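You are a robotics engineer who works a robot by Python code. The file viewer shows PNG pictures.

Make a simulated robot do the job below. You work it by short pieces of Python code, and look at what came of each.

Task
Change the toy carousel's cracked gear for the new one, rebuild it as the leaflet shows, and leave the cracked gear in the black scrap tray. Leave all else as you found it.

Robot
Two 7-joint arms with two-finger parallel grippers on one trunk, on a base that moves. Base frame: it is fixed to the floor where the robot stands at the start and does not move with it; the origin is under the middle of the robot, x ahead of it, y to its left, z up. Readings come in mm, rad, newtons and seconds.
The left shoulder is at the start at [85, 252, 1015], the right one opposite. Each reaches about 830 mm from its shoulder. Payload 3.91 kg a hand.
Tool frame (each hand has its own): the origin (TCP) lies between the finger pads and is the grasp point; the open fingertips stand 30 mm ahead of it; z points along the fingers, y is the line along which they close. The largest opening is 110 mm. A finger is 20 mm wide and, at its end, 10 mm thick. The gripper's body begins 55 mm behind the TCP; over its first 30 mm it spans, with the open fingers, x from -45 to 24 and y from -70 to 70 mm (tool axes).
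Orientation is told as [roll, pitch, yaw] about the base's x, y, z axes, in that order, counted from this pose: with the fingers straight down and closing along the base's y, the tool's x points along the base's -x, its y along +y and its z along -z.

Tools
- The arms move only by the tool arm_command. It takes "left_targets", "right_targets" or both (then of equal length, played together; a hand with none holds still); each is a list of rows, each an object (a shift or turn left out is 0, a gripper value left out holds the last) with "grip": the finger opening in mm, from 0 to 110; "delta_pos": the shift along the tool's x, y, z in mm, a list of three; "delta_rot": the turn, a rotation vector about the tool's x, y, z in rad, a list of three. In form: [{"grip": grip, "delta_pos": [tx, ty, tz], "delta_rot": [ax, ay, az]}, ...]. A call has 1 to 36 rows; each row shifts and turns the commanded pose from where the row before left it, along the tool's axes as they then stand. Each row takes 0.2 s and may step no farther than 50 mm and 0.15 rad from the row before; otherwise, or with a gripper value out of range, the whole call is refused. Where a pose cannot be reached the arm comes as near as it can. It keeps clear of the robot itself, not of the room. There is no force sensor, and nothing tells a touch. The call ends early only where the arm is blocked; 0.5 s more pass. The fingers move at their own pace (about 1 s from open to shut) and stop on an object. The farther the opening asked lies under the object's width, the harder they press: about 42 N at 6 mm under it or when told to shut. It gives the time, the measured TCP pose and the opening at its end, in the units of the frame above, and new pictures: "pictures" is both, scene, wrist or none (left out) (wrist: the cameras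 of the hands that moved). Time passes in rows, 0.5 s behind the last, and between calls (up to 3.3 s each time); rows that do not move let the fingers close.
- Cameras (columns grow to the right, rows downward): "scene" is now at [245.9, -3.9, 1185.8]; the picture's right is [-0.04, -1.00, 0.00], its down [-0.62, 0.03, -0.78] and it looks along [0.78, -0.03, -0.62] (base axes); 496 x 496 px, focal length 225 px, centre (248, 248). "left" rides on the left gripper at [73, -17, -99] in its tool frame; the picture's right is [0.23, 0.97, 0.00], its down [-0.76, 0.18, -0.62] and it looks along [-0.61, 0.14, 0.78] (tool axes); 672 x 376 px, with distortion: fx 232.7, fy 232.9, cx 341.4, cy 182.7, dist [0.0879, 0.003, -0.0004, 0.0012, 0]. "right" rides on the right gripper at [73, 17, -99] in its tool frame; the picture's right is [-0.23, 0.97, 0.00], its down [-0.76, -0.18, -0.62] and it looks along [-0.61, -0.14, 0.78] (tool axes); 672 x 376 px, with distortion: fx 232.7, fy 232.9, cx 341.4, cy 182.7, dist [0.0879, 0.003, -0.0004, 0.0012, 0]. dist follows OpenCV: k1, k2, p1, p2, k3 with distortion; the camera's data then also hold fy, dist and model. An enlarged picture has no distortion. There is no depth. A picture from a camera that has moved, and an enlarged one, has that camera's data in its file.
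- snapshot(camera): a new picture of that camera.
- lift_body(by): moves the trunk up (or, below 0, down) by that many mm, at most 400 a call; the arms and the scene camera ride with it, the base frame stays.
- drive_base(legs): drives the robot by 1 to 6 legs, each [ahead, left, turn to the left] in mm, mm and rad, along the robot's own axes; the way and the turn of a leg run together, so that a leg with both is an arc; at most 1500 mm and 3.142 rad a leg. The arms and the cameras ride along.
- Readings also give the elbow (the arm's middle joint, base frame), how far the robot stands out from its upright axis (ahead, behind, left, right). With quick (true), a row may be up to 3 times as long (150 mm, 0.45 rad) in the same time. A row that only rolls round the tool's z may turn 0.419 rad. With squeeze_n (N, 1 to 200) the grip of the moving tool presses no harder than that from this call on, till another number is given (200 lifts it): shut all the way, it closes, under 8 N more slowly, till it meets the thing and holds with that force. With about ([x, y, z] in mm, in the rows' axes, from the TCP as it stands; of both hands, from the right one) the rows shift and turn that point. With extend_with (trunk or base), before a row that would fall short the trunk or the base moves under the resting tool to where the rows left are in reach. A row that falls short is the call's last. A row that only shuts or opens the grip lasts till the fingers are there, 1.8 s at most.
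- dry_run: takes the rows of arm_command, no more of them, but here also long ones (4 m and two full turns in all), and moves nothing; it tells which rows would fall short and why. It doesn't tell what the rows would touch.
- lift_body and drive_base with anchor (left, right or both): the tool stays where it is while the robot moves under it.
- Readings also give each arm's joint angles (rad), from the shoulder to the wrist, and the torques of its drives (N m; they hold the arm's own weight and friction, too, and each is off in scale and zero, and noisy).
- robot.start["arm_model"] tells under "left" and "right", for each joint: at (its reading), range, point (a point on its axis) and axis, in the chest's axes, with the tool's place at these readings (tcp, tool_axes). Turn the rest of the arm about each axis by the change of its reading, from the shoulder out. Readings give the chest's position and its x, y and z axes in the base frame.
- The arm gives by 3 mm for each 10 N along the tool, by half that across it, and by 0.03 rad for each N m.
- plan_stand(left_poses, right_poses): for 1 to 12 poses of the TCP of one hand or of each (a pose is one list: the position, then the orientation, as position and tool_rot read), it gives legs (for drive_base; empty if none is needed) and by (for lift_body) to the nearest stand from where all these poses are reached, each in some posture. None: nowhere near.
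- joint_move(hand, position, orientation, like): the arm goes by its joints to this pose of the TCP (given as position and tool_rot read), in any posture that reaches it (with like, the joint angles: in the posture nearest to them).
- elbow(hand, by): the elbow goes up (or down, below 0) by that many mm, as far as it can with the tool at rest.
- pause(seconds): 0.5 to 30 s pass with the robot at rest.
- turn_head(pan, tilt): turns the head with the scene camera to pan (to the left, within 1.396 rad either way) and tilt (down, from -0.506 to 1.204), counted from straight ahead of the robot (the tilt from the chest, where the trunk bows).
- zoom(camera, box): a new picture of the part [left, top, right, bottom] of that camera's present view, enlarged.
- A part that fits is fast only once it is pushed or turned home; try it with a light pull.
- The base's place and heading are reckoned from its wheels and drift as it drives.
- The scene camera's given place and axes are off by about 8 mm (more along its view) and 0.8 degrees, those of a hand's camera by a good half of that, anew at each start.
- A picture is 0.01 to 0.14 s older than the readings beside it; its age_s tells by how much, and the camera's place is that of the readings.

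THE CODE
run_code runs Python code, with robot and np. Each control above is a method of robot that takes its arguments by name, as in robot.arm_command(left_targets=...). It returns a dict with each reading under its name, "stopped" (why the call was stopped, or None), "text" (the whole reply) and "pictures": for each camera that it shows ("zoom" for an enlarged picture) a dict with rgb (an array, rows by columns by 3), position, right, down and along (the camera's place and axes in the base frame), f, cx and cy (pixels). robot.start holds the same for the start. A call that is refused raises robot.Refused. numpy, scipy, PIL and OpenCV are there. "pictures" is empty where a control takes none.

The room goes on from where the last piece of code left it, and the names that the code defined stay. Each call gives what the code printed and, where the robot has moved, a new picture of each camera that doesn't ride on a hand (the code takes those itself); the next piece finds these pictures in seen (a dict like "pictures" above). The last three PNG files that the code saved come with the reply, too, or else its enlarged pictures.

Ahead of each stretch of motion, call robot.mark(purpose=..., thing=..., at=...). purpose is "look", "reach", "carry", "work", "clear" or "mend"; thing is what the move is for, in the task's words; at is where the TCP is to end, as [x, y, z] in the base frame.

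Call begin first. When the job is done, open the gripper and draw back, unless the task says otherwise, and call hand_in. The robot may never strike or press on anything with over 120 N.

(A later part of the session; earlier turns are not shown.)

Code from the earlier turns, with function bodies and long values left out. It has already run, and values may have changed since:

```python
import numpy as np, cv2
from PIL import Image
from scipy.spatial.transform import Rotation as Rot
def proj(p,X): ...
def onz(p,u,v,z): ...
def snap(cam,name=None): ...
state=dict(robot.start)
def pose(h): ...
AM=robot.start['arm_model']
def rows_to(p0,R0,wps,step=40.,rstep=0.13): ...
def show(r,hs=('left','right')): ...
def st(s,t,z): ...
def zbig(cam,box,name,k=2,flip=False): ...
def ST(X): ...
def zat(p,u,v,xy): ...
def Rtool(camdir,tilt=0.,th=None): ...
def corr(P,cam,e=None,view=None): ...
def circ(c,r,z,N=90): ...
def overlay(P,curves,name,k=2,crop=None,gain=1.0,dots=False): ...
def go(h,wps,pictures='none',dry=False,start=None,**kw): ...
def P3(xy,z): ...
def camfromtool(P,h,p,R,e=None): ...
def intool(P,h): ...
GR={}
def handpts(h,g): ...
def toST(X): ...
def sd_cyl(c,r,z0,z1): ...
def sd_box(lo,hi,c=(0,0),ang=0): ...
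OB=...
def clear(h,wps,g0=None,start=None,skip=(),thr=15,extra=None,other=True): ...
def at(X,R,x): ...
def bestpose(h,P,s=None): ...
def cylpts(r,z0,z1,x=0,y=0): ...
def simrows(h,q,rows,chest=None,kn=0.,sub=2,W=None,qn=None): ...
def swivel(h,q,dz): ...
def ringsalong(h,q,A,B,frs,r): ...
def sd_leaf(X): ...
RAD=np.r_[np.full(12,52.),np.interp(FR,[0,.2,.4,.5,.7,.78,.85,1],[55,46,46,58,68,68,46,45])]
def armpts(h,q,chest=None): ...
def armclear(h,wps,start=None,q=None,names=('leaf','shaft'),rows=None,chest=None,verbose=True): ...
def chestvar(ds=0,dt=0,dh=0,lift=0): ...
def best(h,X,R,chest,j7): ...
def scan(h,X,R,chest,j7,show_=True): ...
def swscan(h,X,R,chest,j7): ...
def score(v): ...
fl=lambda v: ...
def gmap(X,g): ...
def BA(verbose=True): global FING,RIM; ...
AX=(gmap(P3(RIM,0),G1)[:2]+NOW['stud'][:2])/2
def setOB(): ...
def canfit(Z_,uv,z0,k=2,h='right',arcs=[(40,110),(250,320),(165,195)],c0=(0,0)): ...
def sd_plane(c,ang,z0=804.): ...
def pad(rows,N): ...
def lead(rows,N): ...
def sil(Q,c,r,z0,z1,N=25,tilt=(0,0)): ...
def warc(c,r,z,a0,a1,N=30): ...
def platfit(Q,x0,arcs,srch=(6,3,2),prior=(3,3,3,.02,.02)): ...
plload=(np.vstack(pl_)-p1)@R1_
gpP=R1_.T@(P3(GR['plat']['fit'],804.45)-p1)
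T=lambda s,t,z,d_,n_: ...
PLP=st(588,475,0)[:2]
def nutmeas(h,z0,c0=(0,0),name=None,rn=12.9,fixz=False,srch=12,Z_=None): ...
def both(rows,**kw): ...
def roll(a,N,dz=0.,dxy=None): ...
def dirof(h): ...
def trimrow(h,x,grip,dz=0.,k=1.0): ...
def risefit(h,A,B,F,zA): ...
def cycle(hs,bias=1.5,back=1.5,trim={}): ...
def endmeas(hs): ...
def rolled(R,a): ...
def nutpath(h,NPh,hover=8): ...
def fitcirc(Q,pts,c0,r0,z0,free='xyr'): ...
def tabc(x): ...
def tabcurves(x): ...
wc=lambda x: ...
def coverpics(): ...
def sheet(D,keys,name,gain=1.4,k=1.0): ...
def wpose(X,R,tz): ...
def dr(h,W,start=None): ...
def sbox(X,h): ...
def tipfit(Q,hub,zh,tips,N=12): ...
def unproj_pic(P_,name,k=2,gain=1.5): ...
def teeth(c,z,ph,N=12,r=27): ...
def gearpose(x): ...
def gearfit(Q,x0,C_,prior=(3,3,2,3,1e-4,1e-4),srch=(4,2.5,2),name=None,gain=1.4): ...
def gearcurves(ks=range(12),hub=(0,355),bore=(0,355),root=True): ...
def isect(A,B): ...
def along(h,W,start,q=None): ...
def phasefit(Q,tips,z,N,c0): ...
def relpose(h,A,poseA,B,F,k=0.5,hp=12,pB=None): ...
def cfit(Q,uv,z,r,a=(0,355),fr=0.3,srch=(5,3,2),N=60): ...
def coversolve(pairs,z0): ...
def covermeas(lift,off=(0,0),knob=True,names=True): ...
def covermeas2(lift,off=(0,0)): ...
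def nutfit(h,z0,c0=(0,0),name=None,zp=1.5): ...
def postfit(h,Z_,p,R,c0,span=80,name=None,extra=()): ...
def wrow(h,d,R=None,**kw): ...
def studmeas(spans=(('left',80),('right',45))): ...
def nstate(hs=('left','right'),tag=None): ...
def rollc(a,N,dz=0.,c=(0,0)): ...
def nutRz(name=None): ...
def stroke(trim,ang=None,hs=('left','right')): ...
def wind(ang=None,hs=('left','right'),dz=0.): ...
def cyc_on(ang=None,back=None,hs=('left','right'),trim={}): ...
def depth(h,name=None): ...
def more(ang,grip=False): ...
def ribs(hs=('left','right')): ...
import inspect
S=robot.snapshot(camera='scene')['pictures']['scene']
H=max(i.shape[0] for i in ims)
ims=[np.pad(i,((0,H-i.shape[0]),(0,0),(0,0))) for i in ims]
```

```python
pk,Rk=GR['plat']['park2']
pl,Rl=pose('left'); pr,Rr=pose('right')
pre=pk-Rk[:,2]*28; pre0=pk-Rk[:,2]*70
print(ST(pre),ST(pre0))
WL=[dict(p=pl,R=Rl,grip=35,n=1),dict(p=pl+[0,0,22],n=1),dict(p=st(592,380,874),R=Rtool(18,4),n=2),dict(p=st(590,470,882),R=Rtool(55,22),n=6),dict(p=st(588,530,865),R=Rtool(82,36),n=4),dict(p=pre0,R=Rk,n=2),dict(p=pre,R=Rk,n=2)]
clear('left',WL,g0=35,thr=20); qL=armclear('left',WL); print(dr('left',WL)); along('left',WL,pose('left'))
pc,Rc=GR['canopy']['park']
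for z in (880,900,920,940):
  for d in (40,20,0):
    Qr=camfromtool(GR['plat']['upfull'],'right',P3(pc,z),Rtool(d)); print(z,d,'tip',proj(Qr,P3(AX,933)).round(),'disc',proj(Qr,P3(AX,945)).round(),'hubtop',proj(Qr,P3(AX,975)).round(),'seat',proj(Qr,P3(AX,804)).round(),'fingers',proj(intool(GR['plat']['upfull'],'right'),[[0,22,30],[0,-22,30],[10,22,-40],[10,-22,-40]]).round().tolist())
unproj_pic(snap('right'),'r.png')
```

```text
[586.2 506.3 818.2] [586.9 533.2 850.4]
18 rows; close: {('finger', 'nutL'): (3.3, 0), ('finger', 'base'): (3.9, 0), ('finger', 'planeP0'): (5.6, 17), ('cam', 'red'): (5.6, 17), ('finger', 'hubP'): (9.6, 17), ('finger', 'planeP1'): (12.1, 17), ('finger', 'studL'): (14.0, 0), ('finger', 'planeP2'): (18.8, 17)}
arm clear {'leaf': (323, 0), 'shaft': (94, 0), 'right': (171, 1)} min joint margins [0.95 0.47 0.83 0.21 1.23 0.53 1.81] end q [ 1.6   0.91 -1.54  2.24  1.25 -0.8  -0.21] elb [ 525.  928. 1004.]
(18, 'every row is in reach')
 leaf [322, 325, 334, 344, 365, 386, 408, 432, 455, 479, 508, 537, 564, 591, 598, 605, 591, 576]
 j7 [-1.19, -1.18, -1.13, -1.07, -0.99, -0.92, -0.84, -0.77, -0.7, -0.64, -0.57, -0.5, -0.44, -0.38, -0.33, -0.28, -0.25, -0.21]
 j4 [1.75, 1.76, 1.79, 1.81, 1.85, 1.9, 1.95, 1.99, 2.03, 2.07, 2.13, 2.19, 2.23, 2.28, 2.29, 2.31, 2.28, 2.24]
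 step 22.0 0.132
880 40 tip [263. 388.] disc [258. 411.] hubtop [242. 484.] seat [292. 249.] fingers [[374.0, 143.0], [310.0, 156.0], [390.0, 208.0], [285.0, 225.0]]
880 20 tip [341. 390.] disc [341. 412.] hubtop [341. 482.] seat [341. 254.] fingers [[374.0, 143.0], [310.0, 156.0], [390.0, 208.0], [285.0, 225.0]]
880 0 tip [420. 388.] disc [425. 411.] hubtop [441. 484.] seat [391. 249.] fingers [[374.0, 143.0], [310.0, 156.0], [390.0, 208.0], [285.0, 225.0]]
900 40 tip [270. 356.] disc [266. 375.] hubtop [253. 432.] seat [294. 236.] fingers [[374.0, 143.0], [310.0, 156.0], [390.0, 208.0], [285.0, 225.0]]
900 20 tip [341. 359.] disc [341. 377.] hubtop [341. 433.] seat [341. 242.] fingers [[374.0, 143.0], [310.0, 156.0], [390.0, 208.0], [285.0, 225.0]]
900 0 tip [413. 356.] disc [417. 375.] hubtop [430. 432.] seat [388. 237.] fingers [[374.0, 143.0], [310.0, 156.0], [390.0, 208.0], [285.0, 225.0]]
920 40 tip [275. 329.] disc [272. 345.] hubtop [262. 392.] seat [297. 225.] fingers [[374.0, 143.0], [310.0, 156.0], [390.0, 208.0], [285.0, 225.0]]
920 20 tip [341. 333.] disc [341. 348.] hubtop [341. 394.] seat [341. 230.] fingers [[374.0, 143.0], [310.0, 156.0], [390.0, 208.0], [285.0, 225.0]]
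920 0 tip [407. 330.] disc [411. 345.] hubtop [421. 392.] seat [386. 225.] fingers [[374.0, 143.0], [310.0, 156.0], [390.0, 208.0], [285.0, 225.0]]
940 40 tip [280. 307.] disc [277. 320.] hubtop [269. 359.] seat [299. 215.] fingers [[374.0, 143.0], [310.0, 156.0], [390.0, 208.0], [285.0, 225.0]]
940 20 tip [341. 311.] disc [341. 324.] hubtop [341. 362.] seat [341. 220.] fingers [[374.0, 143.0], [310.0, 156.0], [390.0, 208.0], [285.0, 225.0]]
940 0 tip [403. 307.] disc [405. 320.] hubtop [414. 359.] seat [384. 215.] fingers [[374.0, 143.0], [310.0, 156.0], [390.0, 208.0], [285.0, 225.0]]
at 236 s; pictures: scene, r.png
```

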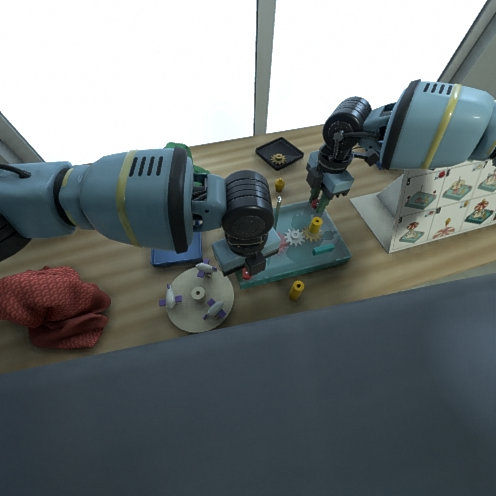

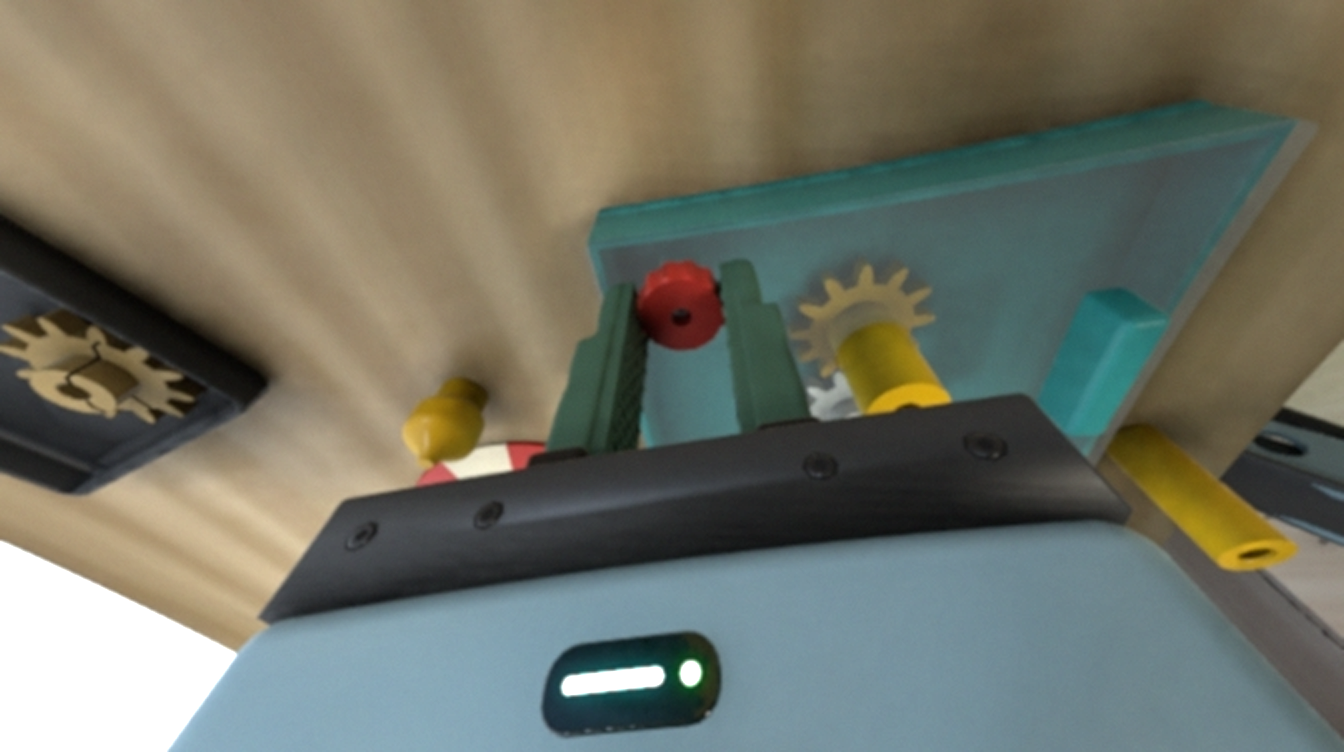

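```python
M=np.zeros((376,672),np.uint8)
cv2.fillPoly(M,[(np.array([(168,752),(262,620),(345,498),(1025,394),(1130,510),(1200,590),(1290,752)])/2).astype(np.int32),(np.array([(520,480),(580,275),(780,245),(850,430)])/2).astype(np.int32)],255)
M[:2]=255;M[-2:]=255;M[:,:2]=255;M[:,-2:]=255
DT=cv2.distanceTransform(255-M,cv2.DIST_L2,3); RP=snap('right')
def vis(p,R,X):
    Qr=camfromtool(RP,'right',p,R); uv=np.atleast_2d(proj(Qr,X)); zz=(np.atleast_2d(X)-Qr['position'])@Qr['along']
    if (zz<20).any() or (uv<0).any() or (uv[:,0]>671).any() or (uv[:,1]>375).any(): return -1,uv,Qr
    return DT[uv[:,1].astype(int),uv[:,0].astype(int)].min(),uv,Qr
X=np.array([P3(AX,z) for z in (805,850,900,933,945,975)]); res=[]
for s in (830,850,870):
  for t in (240,270,300,330):
    for z in (860,880,900,920,940):
      for d in range(-60,130,10):
        for tl in (0,10,15,20,25,30):
            m,uv,Qr=vis(st(s,t,z),Rtool(d,tl),X)
            if m>14:
                c=ST(Qr['position']); az=np.degrees(np.arctan2(c[1]-277,c[0]-668))
                res.append((tl,z,s,t,d,round(float(m)),round(az),uv[3].round().tolist(),round(np.hypot(c[1]-277,c[0]-668))))
print(len(res))
for r_ in sorted(res,key=lambda r:(r[0]*3+(r[1]-860)*0.5-r[6]*2))[:25]: print(r_)
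Q=corr(snap('scene'),'scene'); print(ST(Q['position']))
Z=zbig('scene',sbox(P3(AX,922),12),'tip.png',1.5)
```

```text
250
(0, 940, 830, 330, 100, 49, 39, [117.0, 239.0], 213)
(10, 920, 830, 330, 100, 31, 43, [99.0, 261.0], 222)
(0, 940, 850, 330, 90, 24, 33, [132.0, 264.0], 239)
(0, 940, 870, 330, 90, 36, 31, [107.0, 269.0], 256)
(0, 940, 830, 300, 90, 47, 29, [125.0, 237.0], 207)
(10, 940, 830, 330, 100, 52, 43, [120.0, 233.0], 222)
(0, 940, 850, 300, 90, 23, 27, [97.0, 241.0], 224)
(10, 920, 850, 330, 90, 21, 37, [122.0, 278.0], 249)
(15, 920, 830, 330, 100, 35, 44, [103.0, 258.0], 226)
(0, 940, 850, 300, 80, 18, 25, [141.0, 264.0], 235)
(10, 940, 850, 330, 100, 27, 39, [88.0, 236.0], 237)
(10, 920, 870, 330, 90, 16, 34, [96.0, 283.0], 266)
(10, 920, 830, 300, 90, 33, 33, [108.0, 258.0], 216)
(0, 940, 870, 300, 80, 26, 23, [121.0, 270.0], 253)
(10, 940, 850, 330, 90, 23, 37, [138.0, 253.0], 249)
(15, 940, 830, 330, 100, 49, 44, [121.0, 230.0], 226)
(20, 920, 830, 330, 100, 39, 46, [107.0, 255.0], 230)
(15, 920, 850, 330, 90, 16, 38, [127.0, 272.0], 254)
(0, 940, 830, 270, 80, 48, 19, [124.0, 235.0], 205)
(10, 940, 870, 330, 90, 43, 34, [115.0, 257.0], 266)
(15, 940, 850, 330, 100, 36, 41, [88.0, 233.0], 241)
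(10, 940, 830, 300, 90, 48, 33, [127.0, 231.0], 216)
(0, 940, 850, 270, 80, 30, 18, [102.0, 243.0], 224)
(15, 920, 830, 300, 90, 37, 35, [112.0, 256.0], 220)
(15, 920, 870, 330, 90, 26, 35, [102.0, 277.0], 270)
[ 395.1  423.  1246.4]
at 236 s; pictures: tip.png
```

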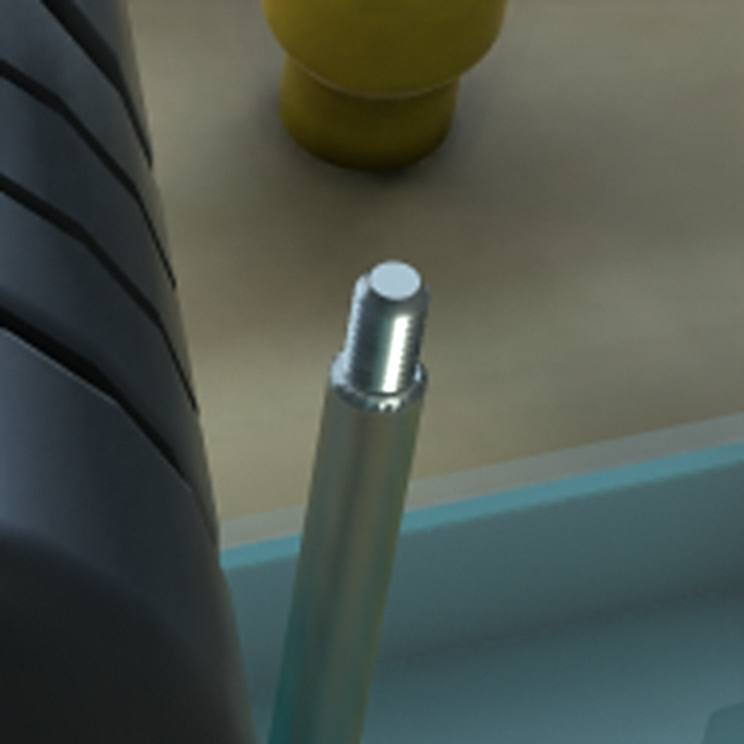

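```python
pr,Rr=pose('right')
WR=[dict(p=pr,R=Rr,grip=38,n=1),dict(p=pr+[0,0,22],n=1),dict(p=st(742,142,868),R=Rtool(286),n=2),dict(p=st(800,225,915),R=Rtool(5),n=10),dict(p=st(840,305,940),R=Rtool(90),grip=42,n=11)]
clear('right',WR,g0=38,thr=20); qR=armclear('right',WR); print(dr('right',WR)); along('right',WR,pose('right'))
m,uv,Qr=vis(st(840,305,940),Rtool(90),X); print(m,uv.round())
# left at the up pose vs right at hover
pu,Ru=GR['plat']['up']
rows,_,_=rows_to(*pose('left'),WL+[dict(p=pk,R=Rk),dict(p=st(598,458,885),R=Rtool(98,40)),dict(p=st(625,402,940),R=Rtool(118,40)),dict(p=st(652,335,975),R=Rtool(140,40)),dict(p=pu,R=Ru)])
qU=simrows('left',state['left_joint angles'],rows)[-1]; print(qU.round(2))
A_=armpts('left',qU); B_=armpts('right',qR); print((np.linalg.norm(A_[:,None]-B_[None],axis=2)-RAD[:,None]-RAD[None]).min())
print(plload.shape, (np.linalg.norm((plload@Ru.T+pu)[:,None]-B_[None],axis=2)-RAD[None]).min())
print(toST(B_).round(), RAD)
```

```text
25 rows; close: {('finger', 'base'): (3.6, 0), ('finger', 'nutR'): (4.7, 0), ('finger', 'studR'): (15.7, 0)}
arm clear {'leaf': (21, 0), 'shaft': (127, 0), 'left': (113, 24)} min joint margins [0.82 0.59 0.78 0.9  1.25 0.44 0.76] end q [ 2.15  0.19 -1.64  0.95 -1.49  1.57 -0.9 ] elb [ 582.  139. 1130.]
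(25, 'every row is in reach')
 leaf [21, 26, 30, 34, 40, 46, 53, 59, 66, 73, 79, 86, 92, 100, 105, 111, 118, 123, 128, 132, 136, 139, 144, 148, 154]
 j7 [2.24, 2.24, 2.12, 2.0, 1.87, 1.74, 1.6, 1.47, 1.33, 1.19, 1.05, 0.91, 0.77, 0.63, 0.5, 0.36, 0.22, 0.09, -0.05, -0.19, -0.33, -0.47, -0.61, -0.75, -0.9]
 j4 [1.59, 1.61, 1.59, 1.57, 1.55, 1.53, 1.51, 1.48, 1.45, 1.42, 1.39, 1.36, 1.33, 1.29, 1.27, 1.24, 1.22, 1.19, 1.16, 1.13, 1.1, 1.07, 1.03, 0.99, 0.95]
 step 22.0 0.138
47.72891 [[203. 151.]
 [182. 174.]
 [149. 210.]
 [117. 243.]
 [102. 258.]
 [ 54. 307.]]
[ 1.9  -0.05 -1.36  1.8   0.74 -1.7   1.34]
90.60959850269947
(732, 3) 66.09307729296509
[[ 254.  202. 1109.]
 [ 284.  196. 1111.]
 [ 313.  190. 1113.]
 [ 343.  185. 1115.]
 [ 373.  179. 1117.]
 [ 403.  173. 1119.]
 [ 433.  168. 1120.]
 [ 462.  162. 1122.]
 [ 492.  156. 1124.]
 [ 522.  151. 1126.]
 [ 552.  145. 1128.]
 [ 581.  139. 1130.]
 [ 581.  139. 1130.]
 [ 594.  148. 1130.]
 [ 607.  156. 1130.]
 [ 620.  164. 1130.]
 [ 633.  173. 1130.]
 [ 646.  181. 1130.]
 [ 659.  190. 1130.]
 [ 672.  198. 1130.]
 [ 685.  206. 1130.]
 [ 698.  215. 1130.]
 [ 711.  223. 1130.]
 [ 724.  232. 1130.]
 [ 737.  240. 1130.]
 [ 750.  248. 1130.]
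 [ 763.  257. 1130.]
 [ 776.  265. 1130.]
 [ 789.  274. 1130.]
 [ 802.  282. 1131.]
 [ 815.  290. 1131.]
 [ 827.  299. 1131.]
 [ 840.  307. 1131.]] [52.    52.    52.    52.    52.    52.    52.    52.    52.    52.
 52.    52.    55.    52.75  50.5   48.25  46.    46.    46.    46.
 46.    52.    58.    60.5   63.    65.5   68.    68.    61.714 46.
 45.667 45.333 45.   ]
at 236 s; pictures: scene
```

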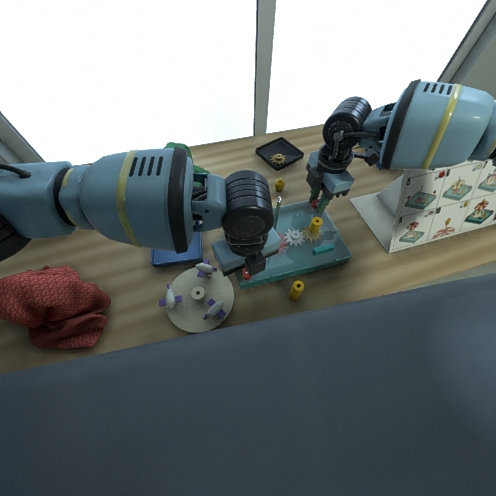

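```python
robot.mark(purpose='clear',thing='the two red nuts',at=fl(pl+[0,0,24]))
r=both({'left':[dict(grip=35.),wrow('left',[0,0,24])],'right':[dict(grip=38.),wrow('right',[0,0,24])]},squeeze_n=200); show(r)
pl,Rl=pose('left'); pr,Rr=pose('right')
rl,_,_=rows_to(pl,Rl,WL[2:]); rr,_,_=rows_to(pr,Rr,WR[2:]); print(len(rl),len(rr))
WL2=[dict(p=st(592,380,874),R=Rtool(18,4),n=2),dict(p=st(590,470,882),R=Rtool(55,22),n=7),dict(p=st(588,530,865),R=Rtool(82,36),n=6),dict(p=pre0,R=Rk,n=3),dict(p=pre,R=Rk,n=4)]
rl,_,_=rows_to(pl,Rl,WL2)
t=robot.dry_run(left_targets=pad(rl,23),right_targets=pad(rr,23))['text']; print(t)
assert t.startswith('every row') and not r.get('stopped')
robot.mark(purpose='reach',thing='platform',at=fl(pk))
r=both({'left':rl,'right':rr}); show(r)
print('left err',ST(pose('left')[0])-ST(pre),'right',ST(pose('right')[0]),state['chest position'])
PL=snap('left'); unproj_pic(PL,'l.png'); PR=snap('right'); unproj_pic(PR,'r.png',gain=1.1)
```

```text
left [679.6 159.  851.3] [-0.001 -0.002  2.991] grip 35.0 q [ 2.    0.08 -1.69  1.76  1.47 -1.46 -1.19] elb [ 808.  436. 1078.]
right [ 736.  -104.1  850.2] [0.002 0.002 1.301] grip 37.7 q [ 2.08  0.81 -1.77  1.61 -1.58  1.38  2.23] elb [ 447. -193. 1102.]
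16 23
every row is in reach
left [714.8 297.1 818.5] [ 0.004 -0.696 -1.923] grip 35.0 q [ 1.58  0.91 -1.52  2.24  1.25 -0.81 -0.22] elb [ 788.  714. 1002.]
right [893.9  27.3 940.9] [-0.003 -0.002 -1.887] grip 41.6 q [ 2.14  0.18 -1.61  0.95 -1.51  1.58 -0.9 ] elb [ 597.  -53. 1128.]
left err [-0.8  0.2  0.3] right [840.1 306.6 940.9] [388.9, 348.8, 1119.2]
at 243 s; pictures: scene, l.png, r.png
```

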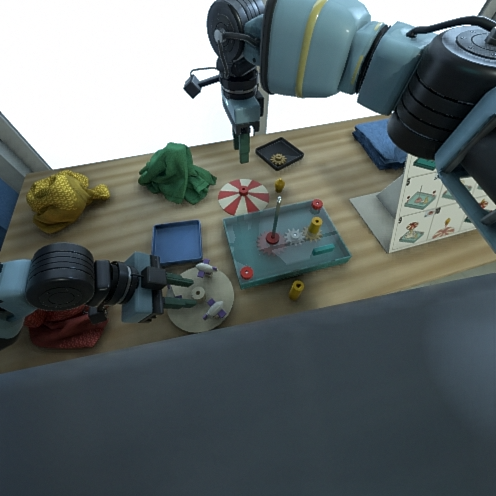

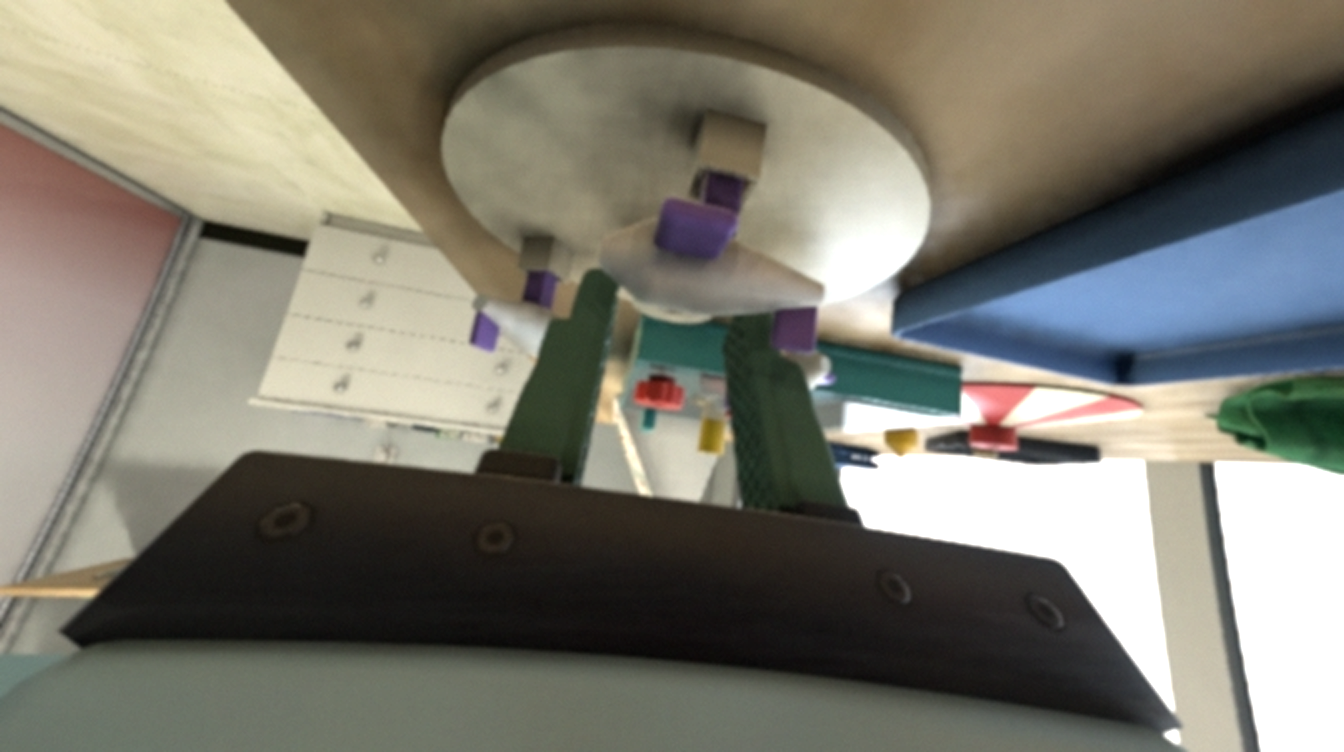

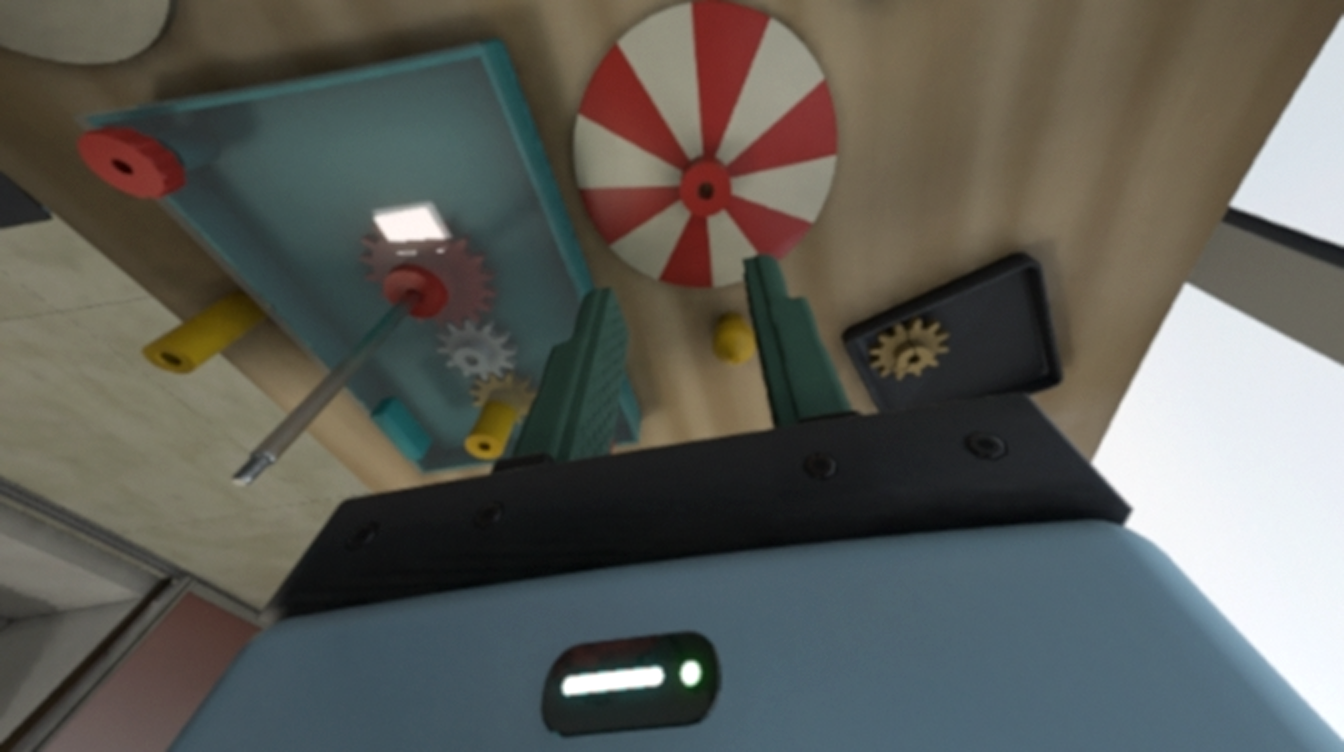

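```python
ZL=robot.zoom(camera='left',box=[190,0,500,200])['pictures']['zoom']
bl=bestpose('left',ZL); QL=camfromtool(ZL,'left',*bl)
x=platfit(QL,[PLP[0],PLP[1],764,0,0],[(20,160),(-20,20),(160,200)])
print(ST(x[:3]), 'in tool',(bl[1].T@(x[:3]-bl[0])).round(2),'want',gpP, 'parkpose',(Rk.T@(P3(PLP,764.0)-pk)).round(2))
A=Rot.from_rotvec([x[3],x[4],0]).as_matrix()
overlay(QL,[warc((0,0),75,0,0,360,90)@A.T+x[:3],warc((0,0),75,-4.2,20,160,60)@A.T+x[:3],warc((0,0),13.5,24.6,0,360,60)@A.T+x[:3]],'o.png',k=2,gain=1.4,dots=True)
Q=corr(snap('scene'),'scene'); Zs=zbig('scene',sbox(P3(PLP,780),30),'plat.png',2)
Zt=zbig('scene',sbox(P3(AX,865),32),'shaft.png',2)
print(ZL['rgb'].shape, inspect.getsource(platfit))
```

```text
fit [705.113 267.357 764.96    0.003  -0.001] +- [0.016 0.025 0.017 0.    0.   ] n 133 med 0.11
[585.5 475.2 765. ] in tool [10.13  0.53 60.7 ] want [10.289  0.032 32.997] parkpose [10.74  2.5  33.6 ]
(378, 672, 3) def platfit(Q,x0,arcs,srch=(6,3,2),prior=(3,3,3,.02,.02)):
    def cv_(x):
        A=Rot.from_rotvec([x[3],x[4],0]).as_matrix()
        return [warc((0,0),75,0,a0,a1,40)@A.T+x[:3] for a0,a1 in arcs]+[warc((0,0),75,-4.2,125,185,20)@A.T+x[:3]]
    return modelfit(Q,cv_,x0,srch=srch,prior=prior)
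at 243 s; pictures: o.png, plat.png, shaft.png
```

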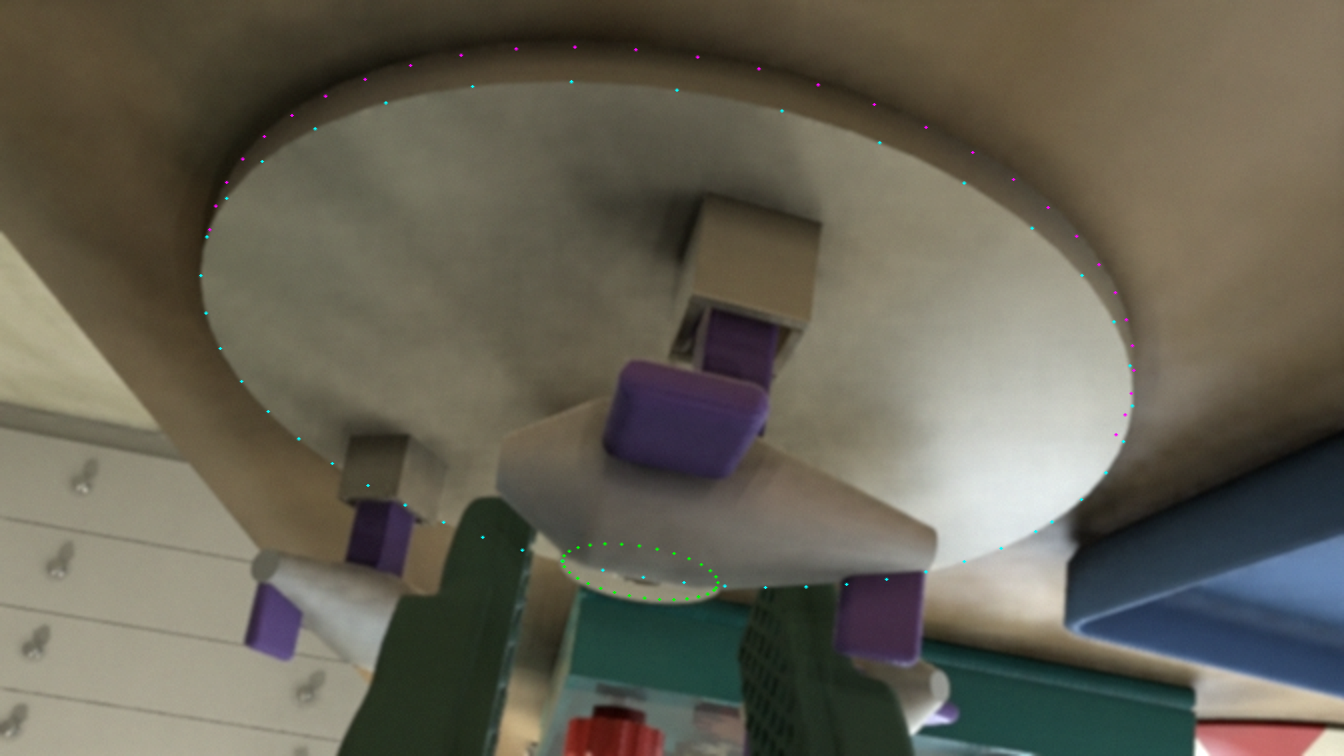

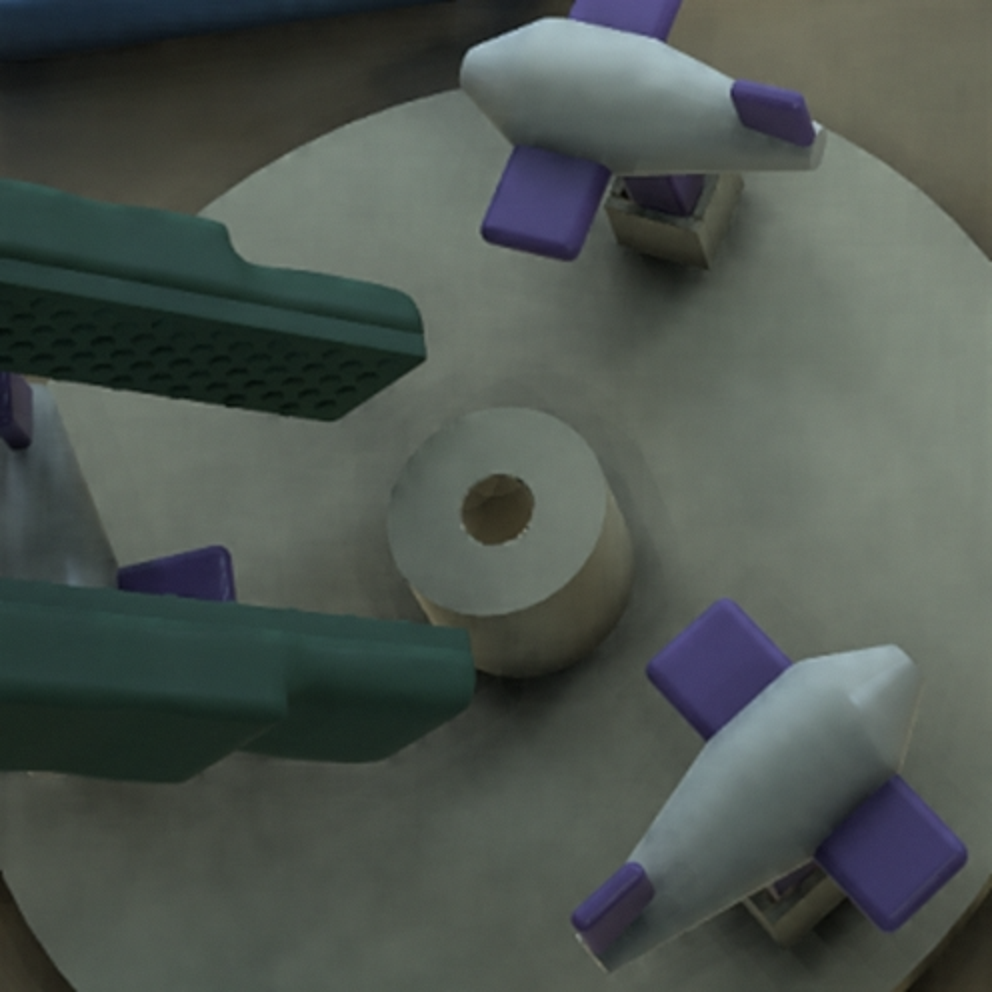

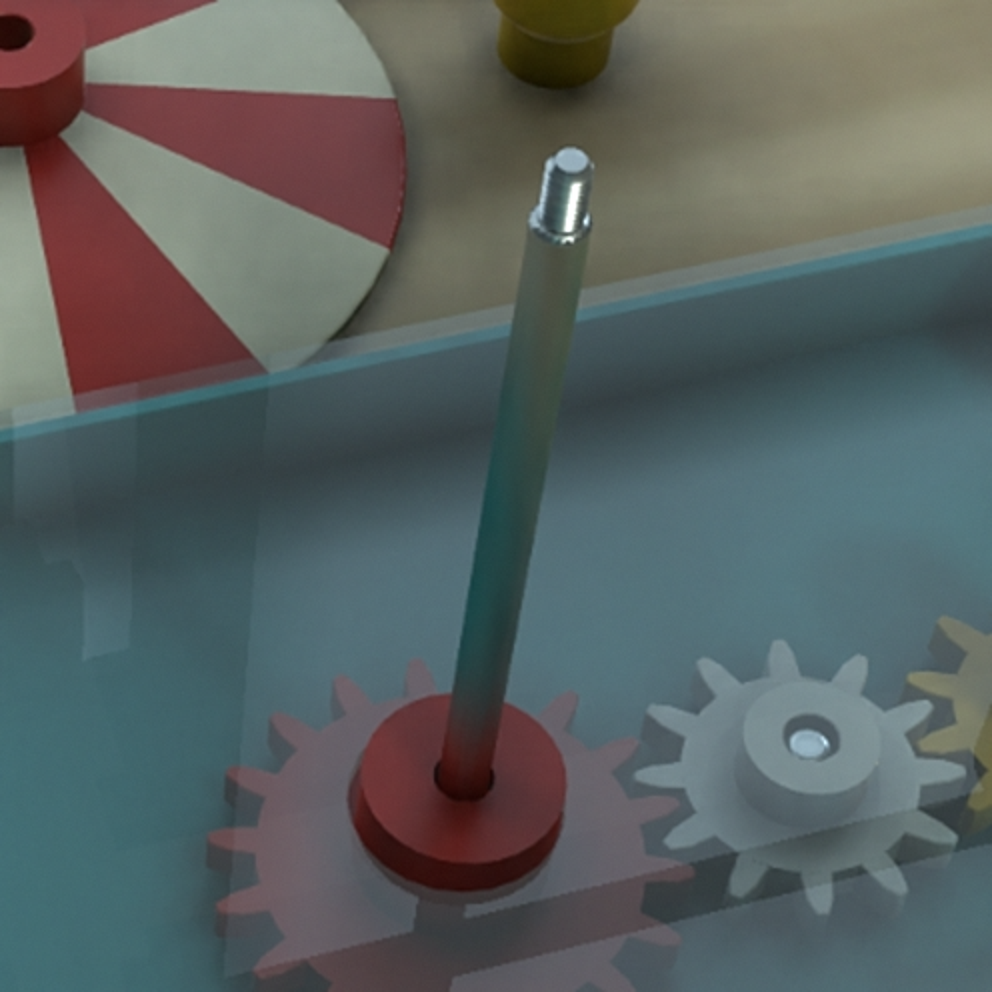

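```python
SHREF=dict(scene=Zt, right=robot.zoom(camera='right',box=[60,110,280,290])['pictures']['zoom'], rfull=PR)
d=bl[1].T@(x[:3]-bl[0])-gpP; d[2]-=0.3; print(d)
robot.mark(purpose='reach',thing='platform',at=fl(bl[0]+bl[1]@d))
r=both({'left':[dict(delta_pos=fl(d*0.6)),dict(delta_pos=fl(d*0.4)),dict(delta_pos=[0,0,0]),dict(grip=0.)]}); show(r,('left',))
ZL=robot.zoom(camera='left',box=[190,0,500,200])['pictures']['zoom']
bl=bestpose('left',ZL); QL=camfromtool(ZL,'left',*bl)
x=platfit(QL,[x[0],x[1],x[2],0,0],[(20,160),(-20,20),(160,200)])
print(ST(x[:3]), 'in tool',(bl[1].T@(x[:3]-bl[0])).round(2),'want',gpP)
A=Rot.from_rotvec([x[3],x[4],0]).as_matrix()
overlay(QL,[warc((0,0),75,0,0,360,90)@A.T+x[:3],warc((0,0),75,-4.2,20,160,60)@A.T+x[:3],warc((0,0),13.5,24.6,0,360,60)@A.T+x[:3]],'o.png',k=2,gain=1.4,dots=True)
Q=corr(snap('scene'),'scene'); Zs=zbig('scene',sbox(P3(PLP,780),30),'plat.png',2)
GR['plat']['regrip']=dict(pose=bl,pic=ZL,fit=x,intool=bl[1].T@(x[:3]-bl[0]),nrm=bl[1].T@A[:,2]); tq0=np.array(state['left_joint torques'])
```

```text
[-0.161  0.501 27.407]
left [709.9 280.  795.1] [ 0.004 -0.696 -1.923] grip 27.1 q [ 1.54  0.84 -1.54  2.19  1.18 -0.79 -0.2 ] elb [788. 698. 984.]
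fit [704.493 267.004 763.937   0.002  -0.   ] +- [0.015 0.02  0.013 0.    0.   ] n 130 med 0.12
[585.  474.7 763.9] in tool [ 9.79 -0.   33.38] want [10.289  0.032 32.997]
at 244 s; pictures: scene, o.png, plat.png
```

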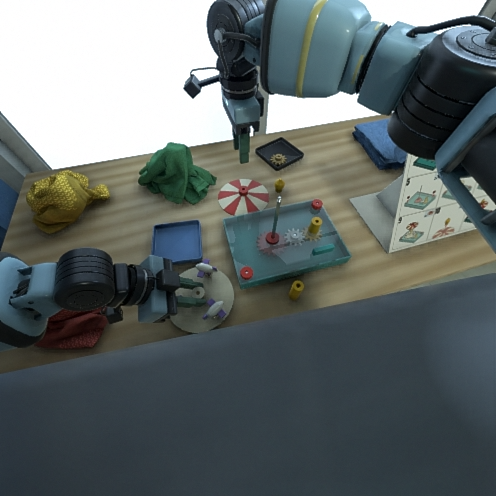

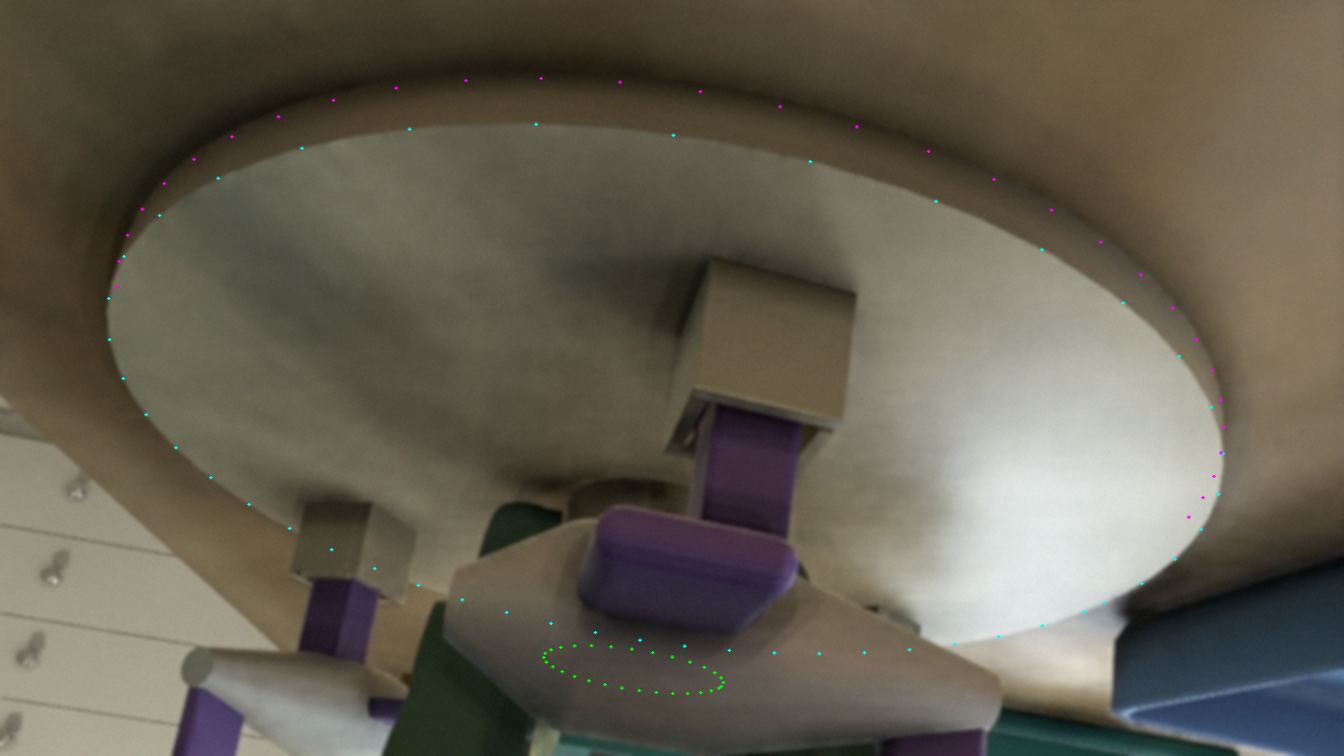

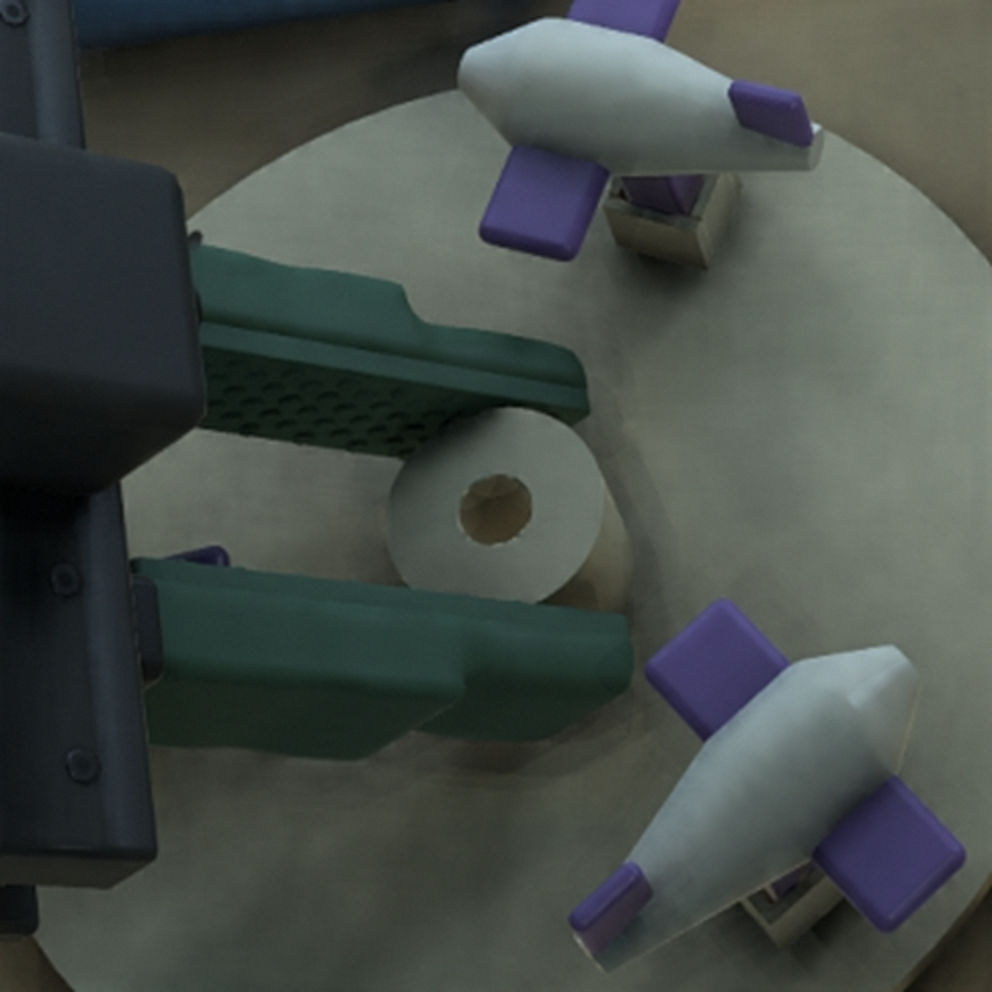

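```python
gp2=GR['plat']['regrip']['intool']; pl,Rl=pose('left')
def pw(s,t,z,d,n): R_=Rtool(d,40); return dict(p=at(st(s,t,z),R_,gp2),R=R_,n=n)
c0=ST(pl+Rl@gp2); print(c0)
WP=[dict(p=pl+[0,0,8],R=Rl,n=1),pw(585.5,474.5,795,88.5,2),pw(598,458,880,98,4),pw(625,402,938,118,4),pw(650,335,953,138,4),pw(665,288,950,152,3),pw(668.1,277.1,946.5,155,2)]
clear('left',WP,skip=('platP','hubP','planeP0','planeP1','planeP2'),extra=plload,thr=22); armclear('left',WP); print(dr('left',WP)); along('left',WP,pose('left'))
```

```text
[585.8 474.9 763.2]
20 rows; close: {('load', 'table'): (2.2, 0), ('load', 'shaft'): (8.0, 19), ('finger', 'table'): (9.6, 0), ('load', 'base'): (12.8, 2), ('cam', 'red'): (14.3, 0), ('finger', 'shaft'): (17.8, 19), ('load', 'nutL'): (18.0, 3), ('load', 'blue'): (21.4, 0), ('load', 'right'): (34.3, 19)}
arm clear {'leaf': (332, 19), 'shaft': (172, 19), 'right': (90, 19)} min joint margins [1.03 0.35 1.03 0.17 1.63 0.33 1.62] end q [ 1.94 -0.05 -1.41  1.81  0.77 -1.67  1.38] elb [ 623.  627. 1068.]
(20, 'every row is in reach')
 leaf [557, 558, 559, 557, 554, 552, 550, 537, 523, 509, 494, 475, 454, 433, 412, 391, 369, 347, 339, 331]
 j7 [-0.19, -0.17, -0.16, -0.06, 0.03, 0.11, 0.2, 0.35, 0.5, 0.64, 0.76, 0.87, 0.97, 1.07, 1.15, 1.22, 1.29, 1.35, 1.37, 1.38]
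 j4 [2.21, 2.23, 2.24, 2.28, 2.31, 2.33, 2.35, 2.35, 2.34, 2.32, 2.3, 2.26, 2.21, 2.16, 2.09, 2.03, 1.95, 1.87, 1.84, 1.81]
 step 21.8 0.087
at 244 s; pictures: scene
```

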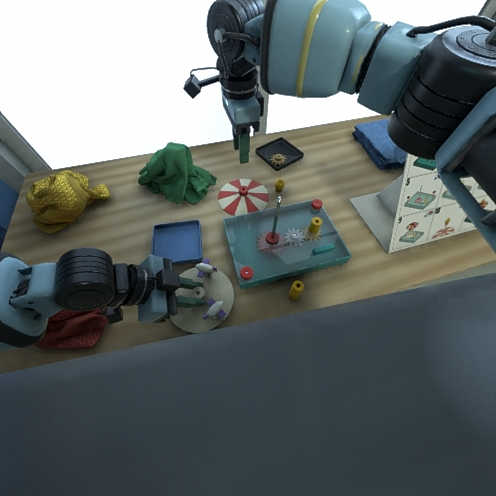

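```python
robot.mark(purpose='carry',thing='platform',at=fl(at(P3(AX,804.45),Rtool(155,40),gp2)))
r=go('left',WP)
ZL=robot.zoom(camera='left',box=[190,0,500,200])['pictures']['zoom']
bl=bestpose('left',ZL); QL=camfromtool(ZL,'left',*bl)
c=bl[0]+bl[1]@gp2
x=platfit(QL,[c[0],c[1],c[2],0,0],[(90,225),(50,90),(225,265)])
print(ST(x[:3]), 'in tool',(bl[1].T@(x[:3]-bl[0])).round(2),'was',gp2.round(2))
A=Rot.from_rotvec([x[3],x[4],0]).as_matrix()
overlay(QL,[warc((0,0),75,0,0,360,90)@A.T+x[:3],warc((0,0),75,-4.2,90,220,60)@A.T+x[:3],*sil(QL,AX,4,800,933),circ(AX,15,800)],'o.png',k=2,gain=1.2,dots=True)
ZR=zbig('right',[0,110,300,376],'r.png',2)
Q=corr(snap('scene'),'scene'); Zs=zbig('scene',sbox(P3(AX,940),50),'plat.png',2)
```

```text
20 rows; t 248.4 err [-0.7  1.1  1.6] rot [-0.002  0.002 -0.002]
left [710.5  64.  980. ] [-0.003 -0.698 -0.756] grip 26.9 q [ 1.94 -0.04 -1.41  1.82  0.78 -1.67  1.39] elb [ 790.  400. 1070.]
   elbow st [ 624.9  628.2 1069.5] leaf 627 chest [388.6, 348.9, 1118.3]
fit [721.257  53.848 948.256  -0.004   0.006] +- [0.019 0.023 0.014 0.    0.   ] n 122 med 0.14
[667.9 277.6 948.3] in tool [ 9.86  0.   33.42] was [ 9.79 -0.   33.38]
at 248 s; pictures: scene, o.png, r.png, plat.png
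```

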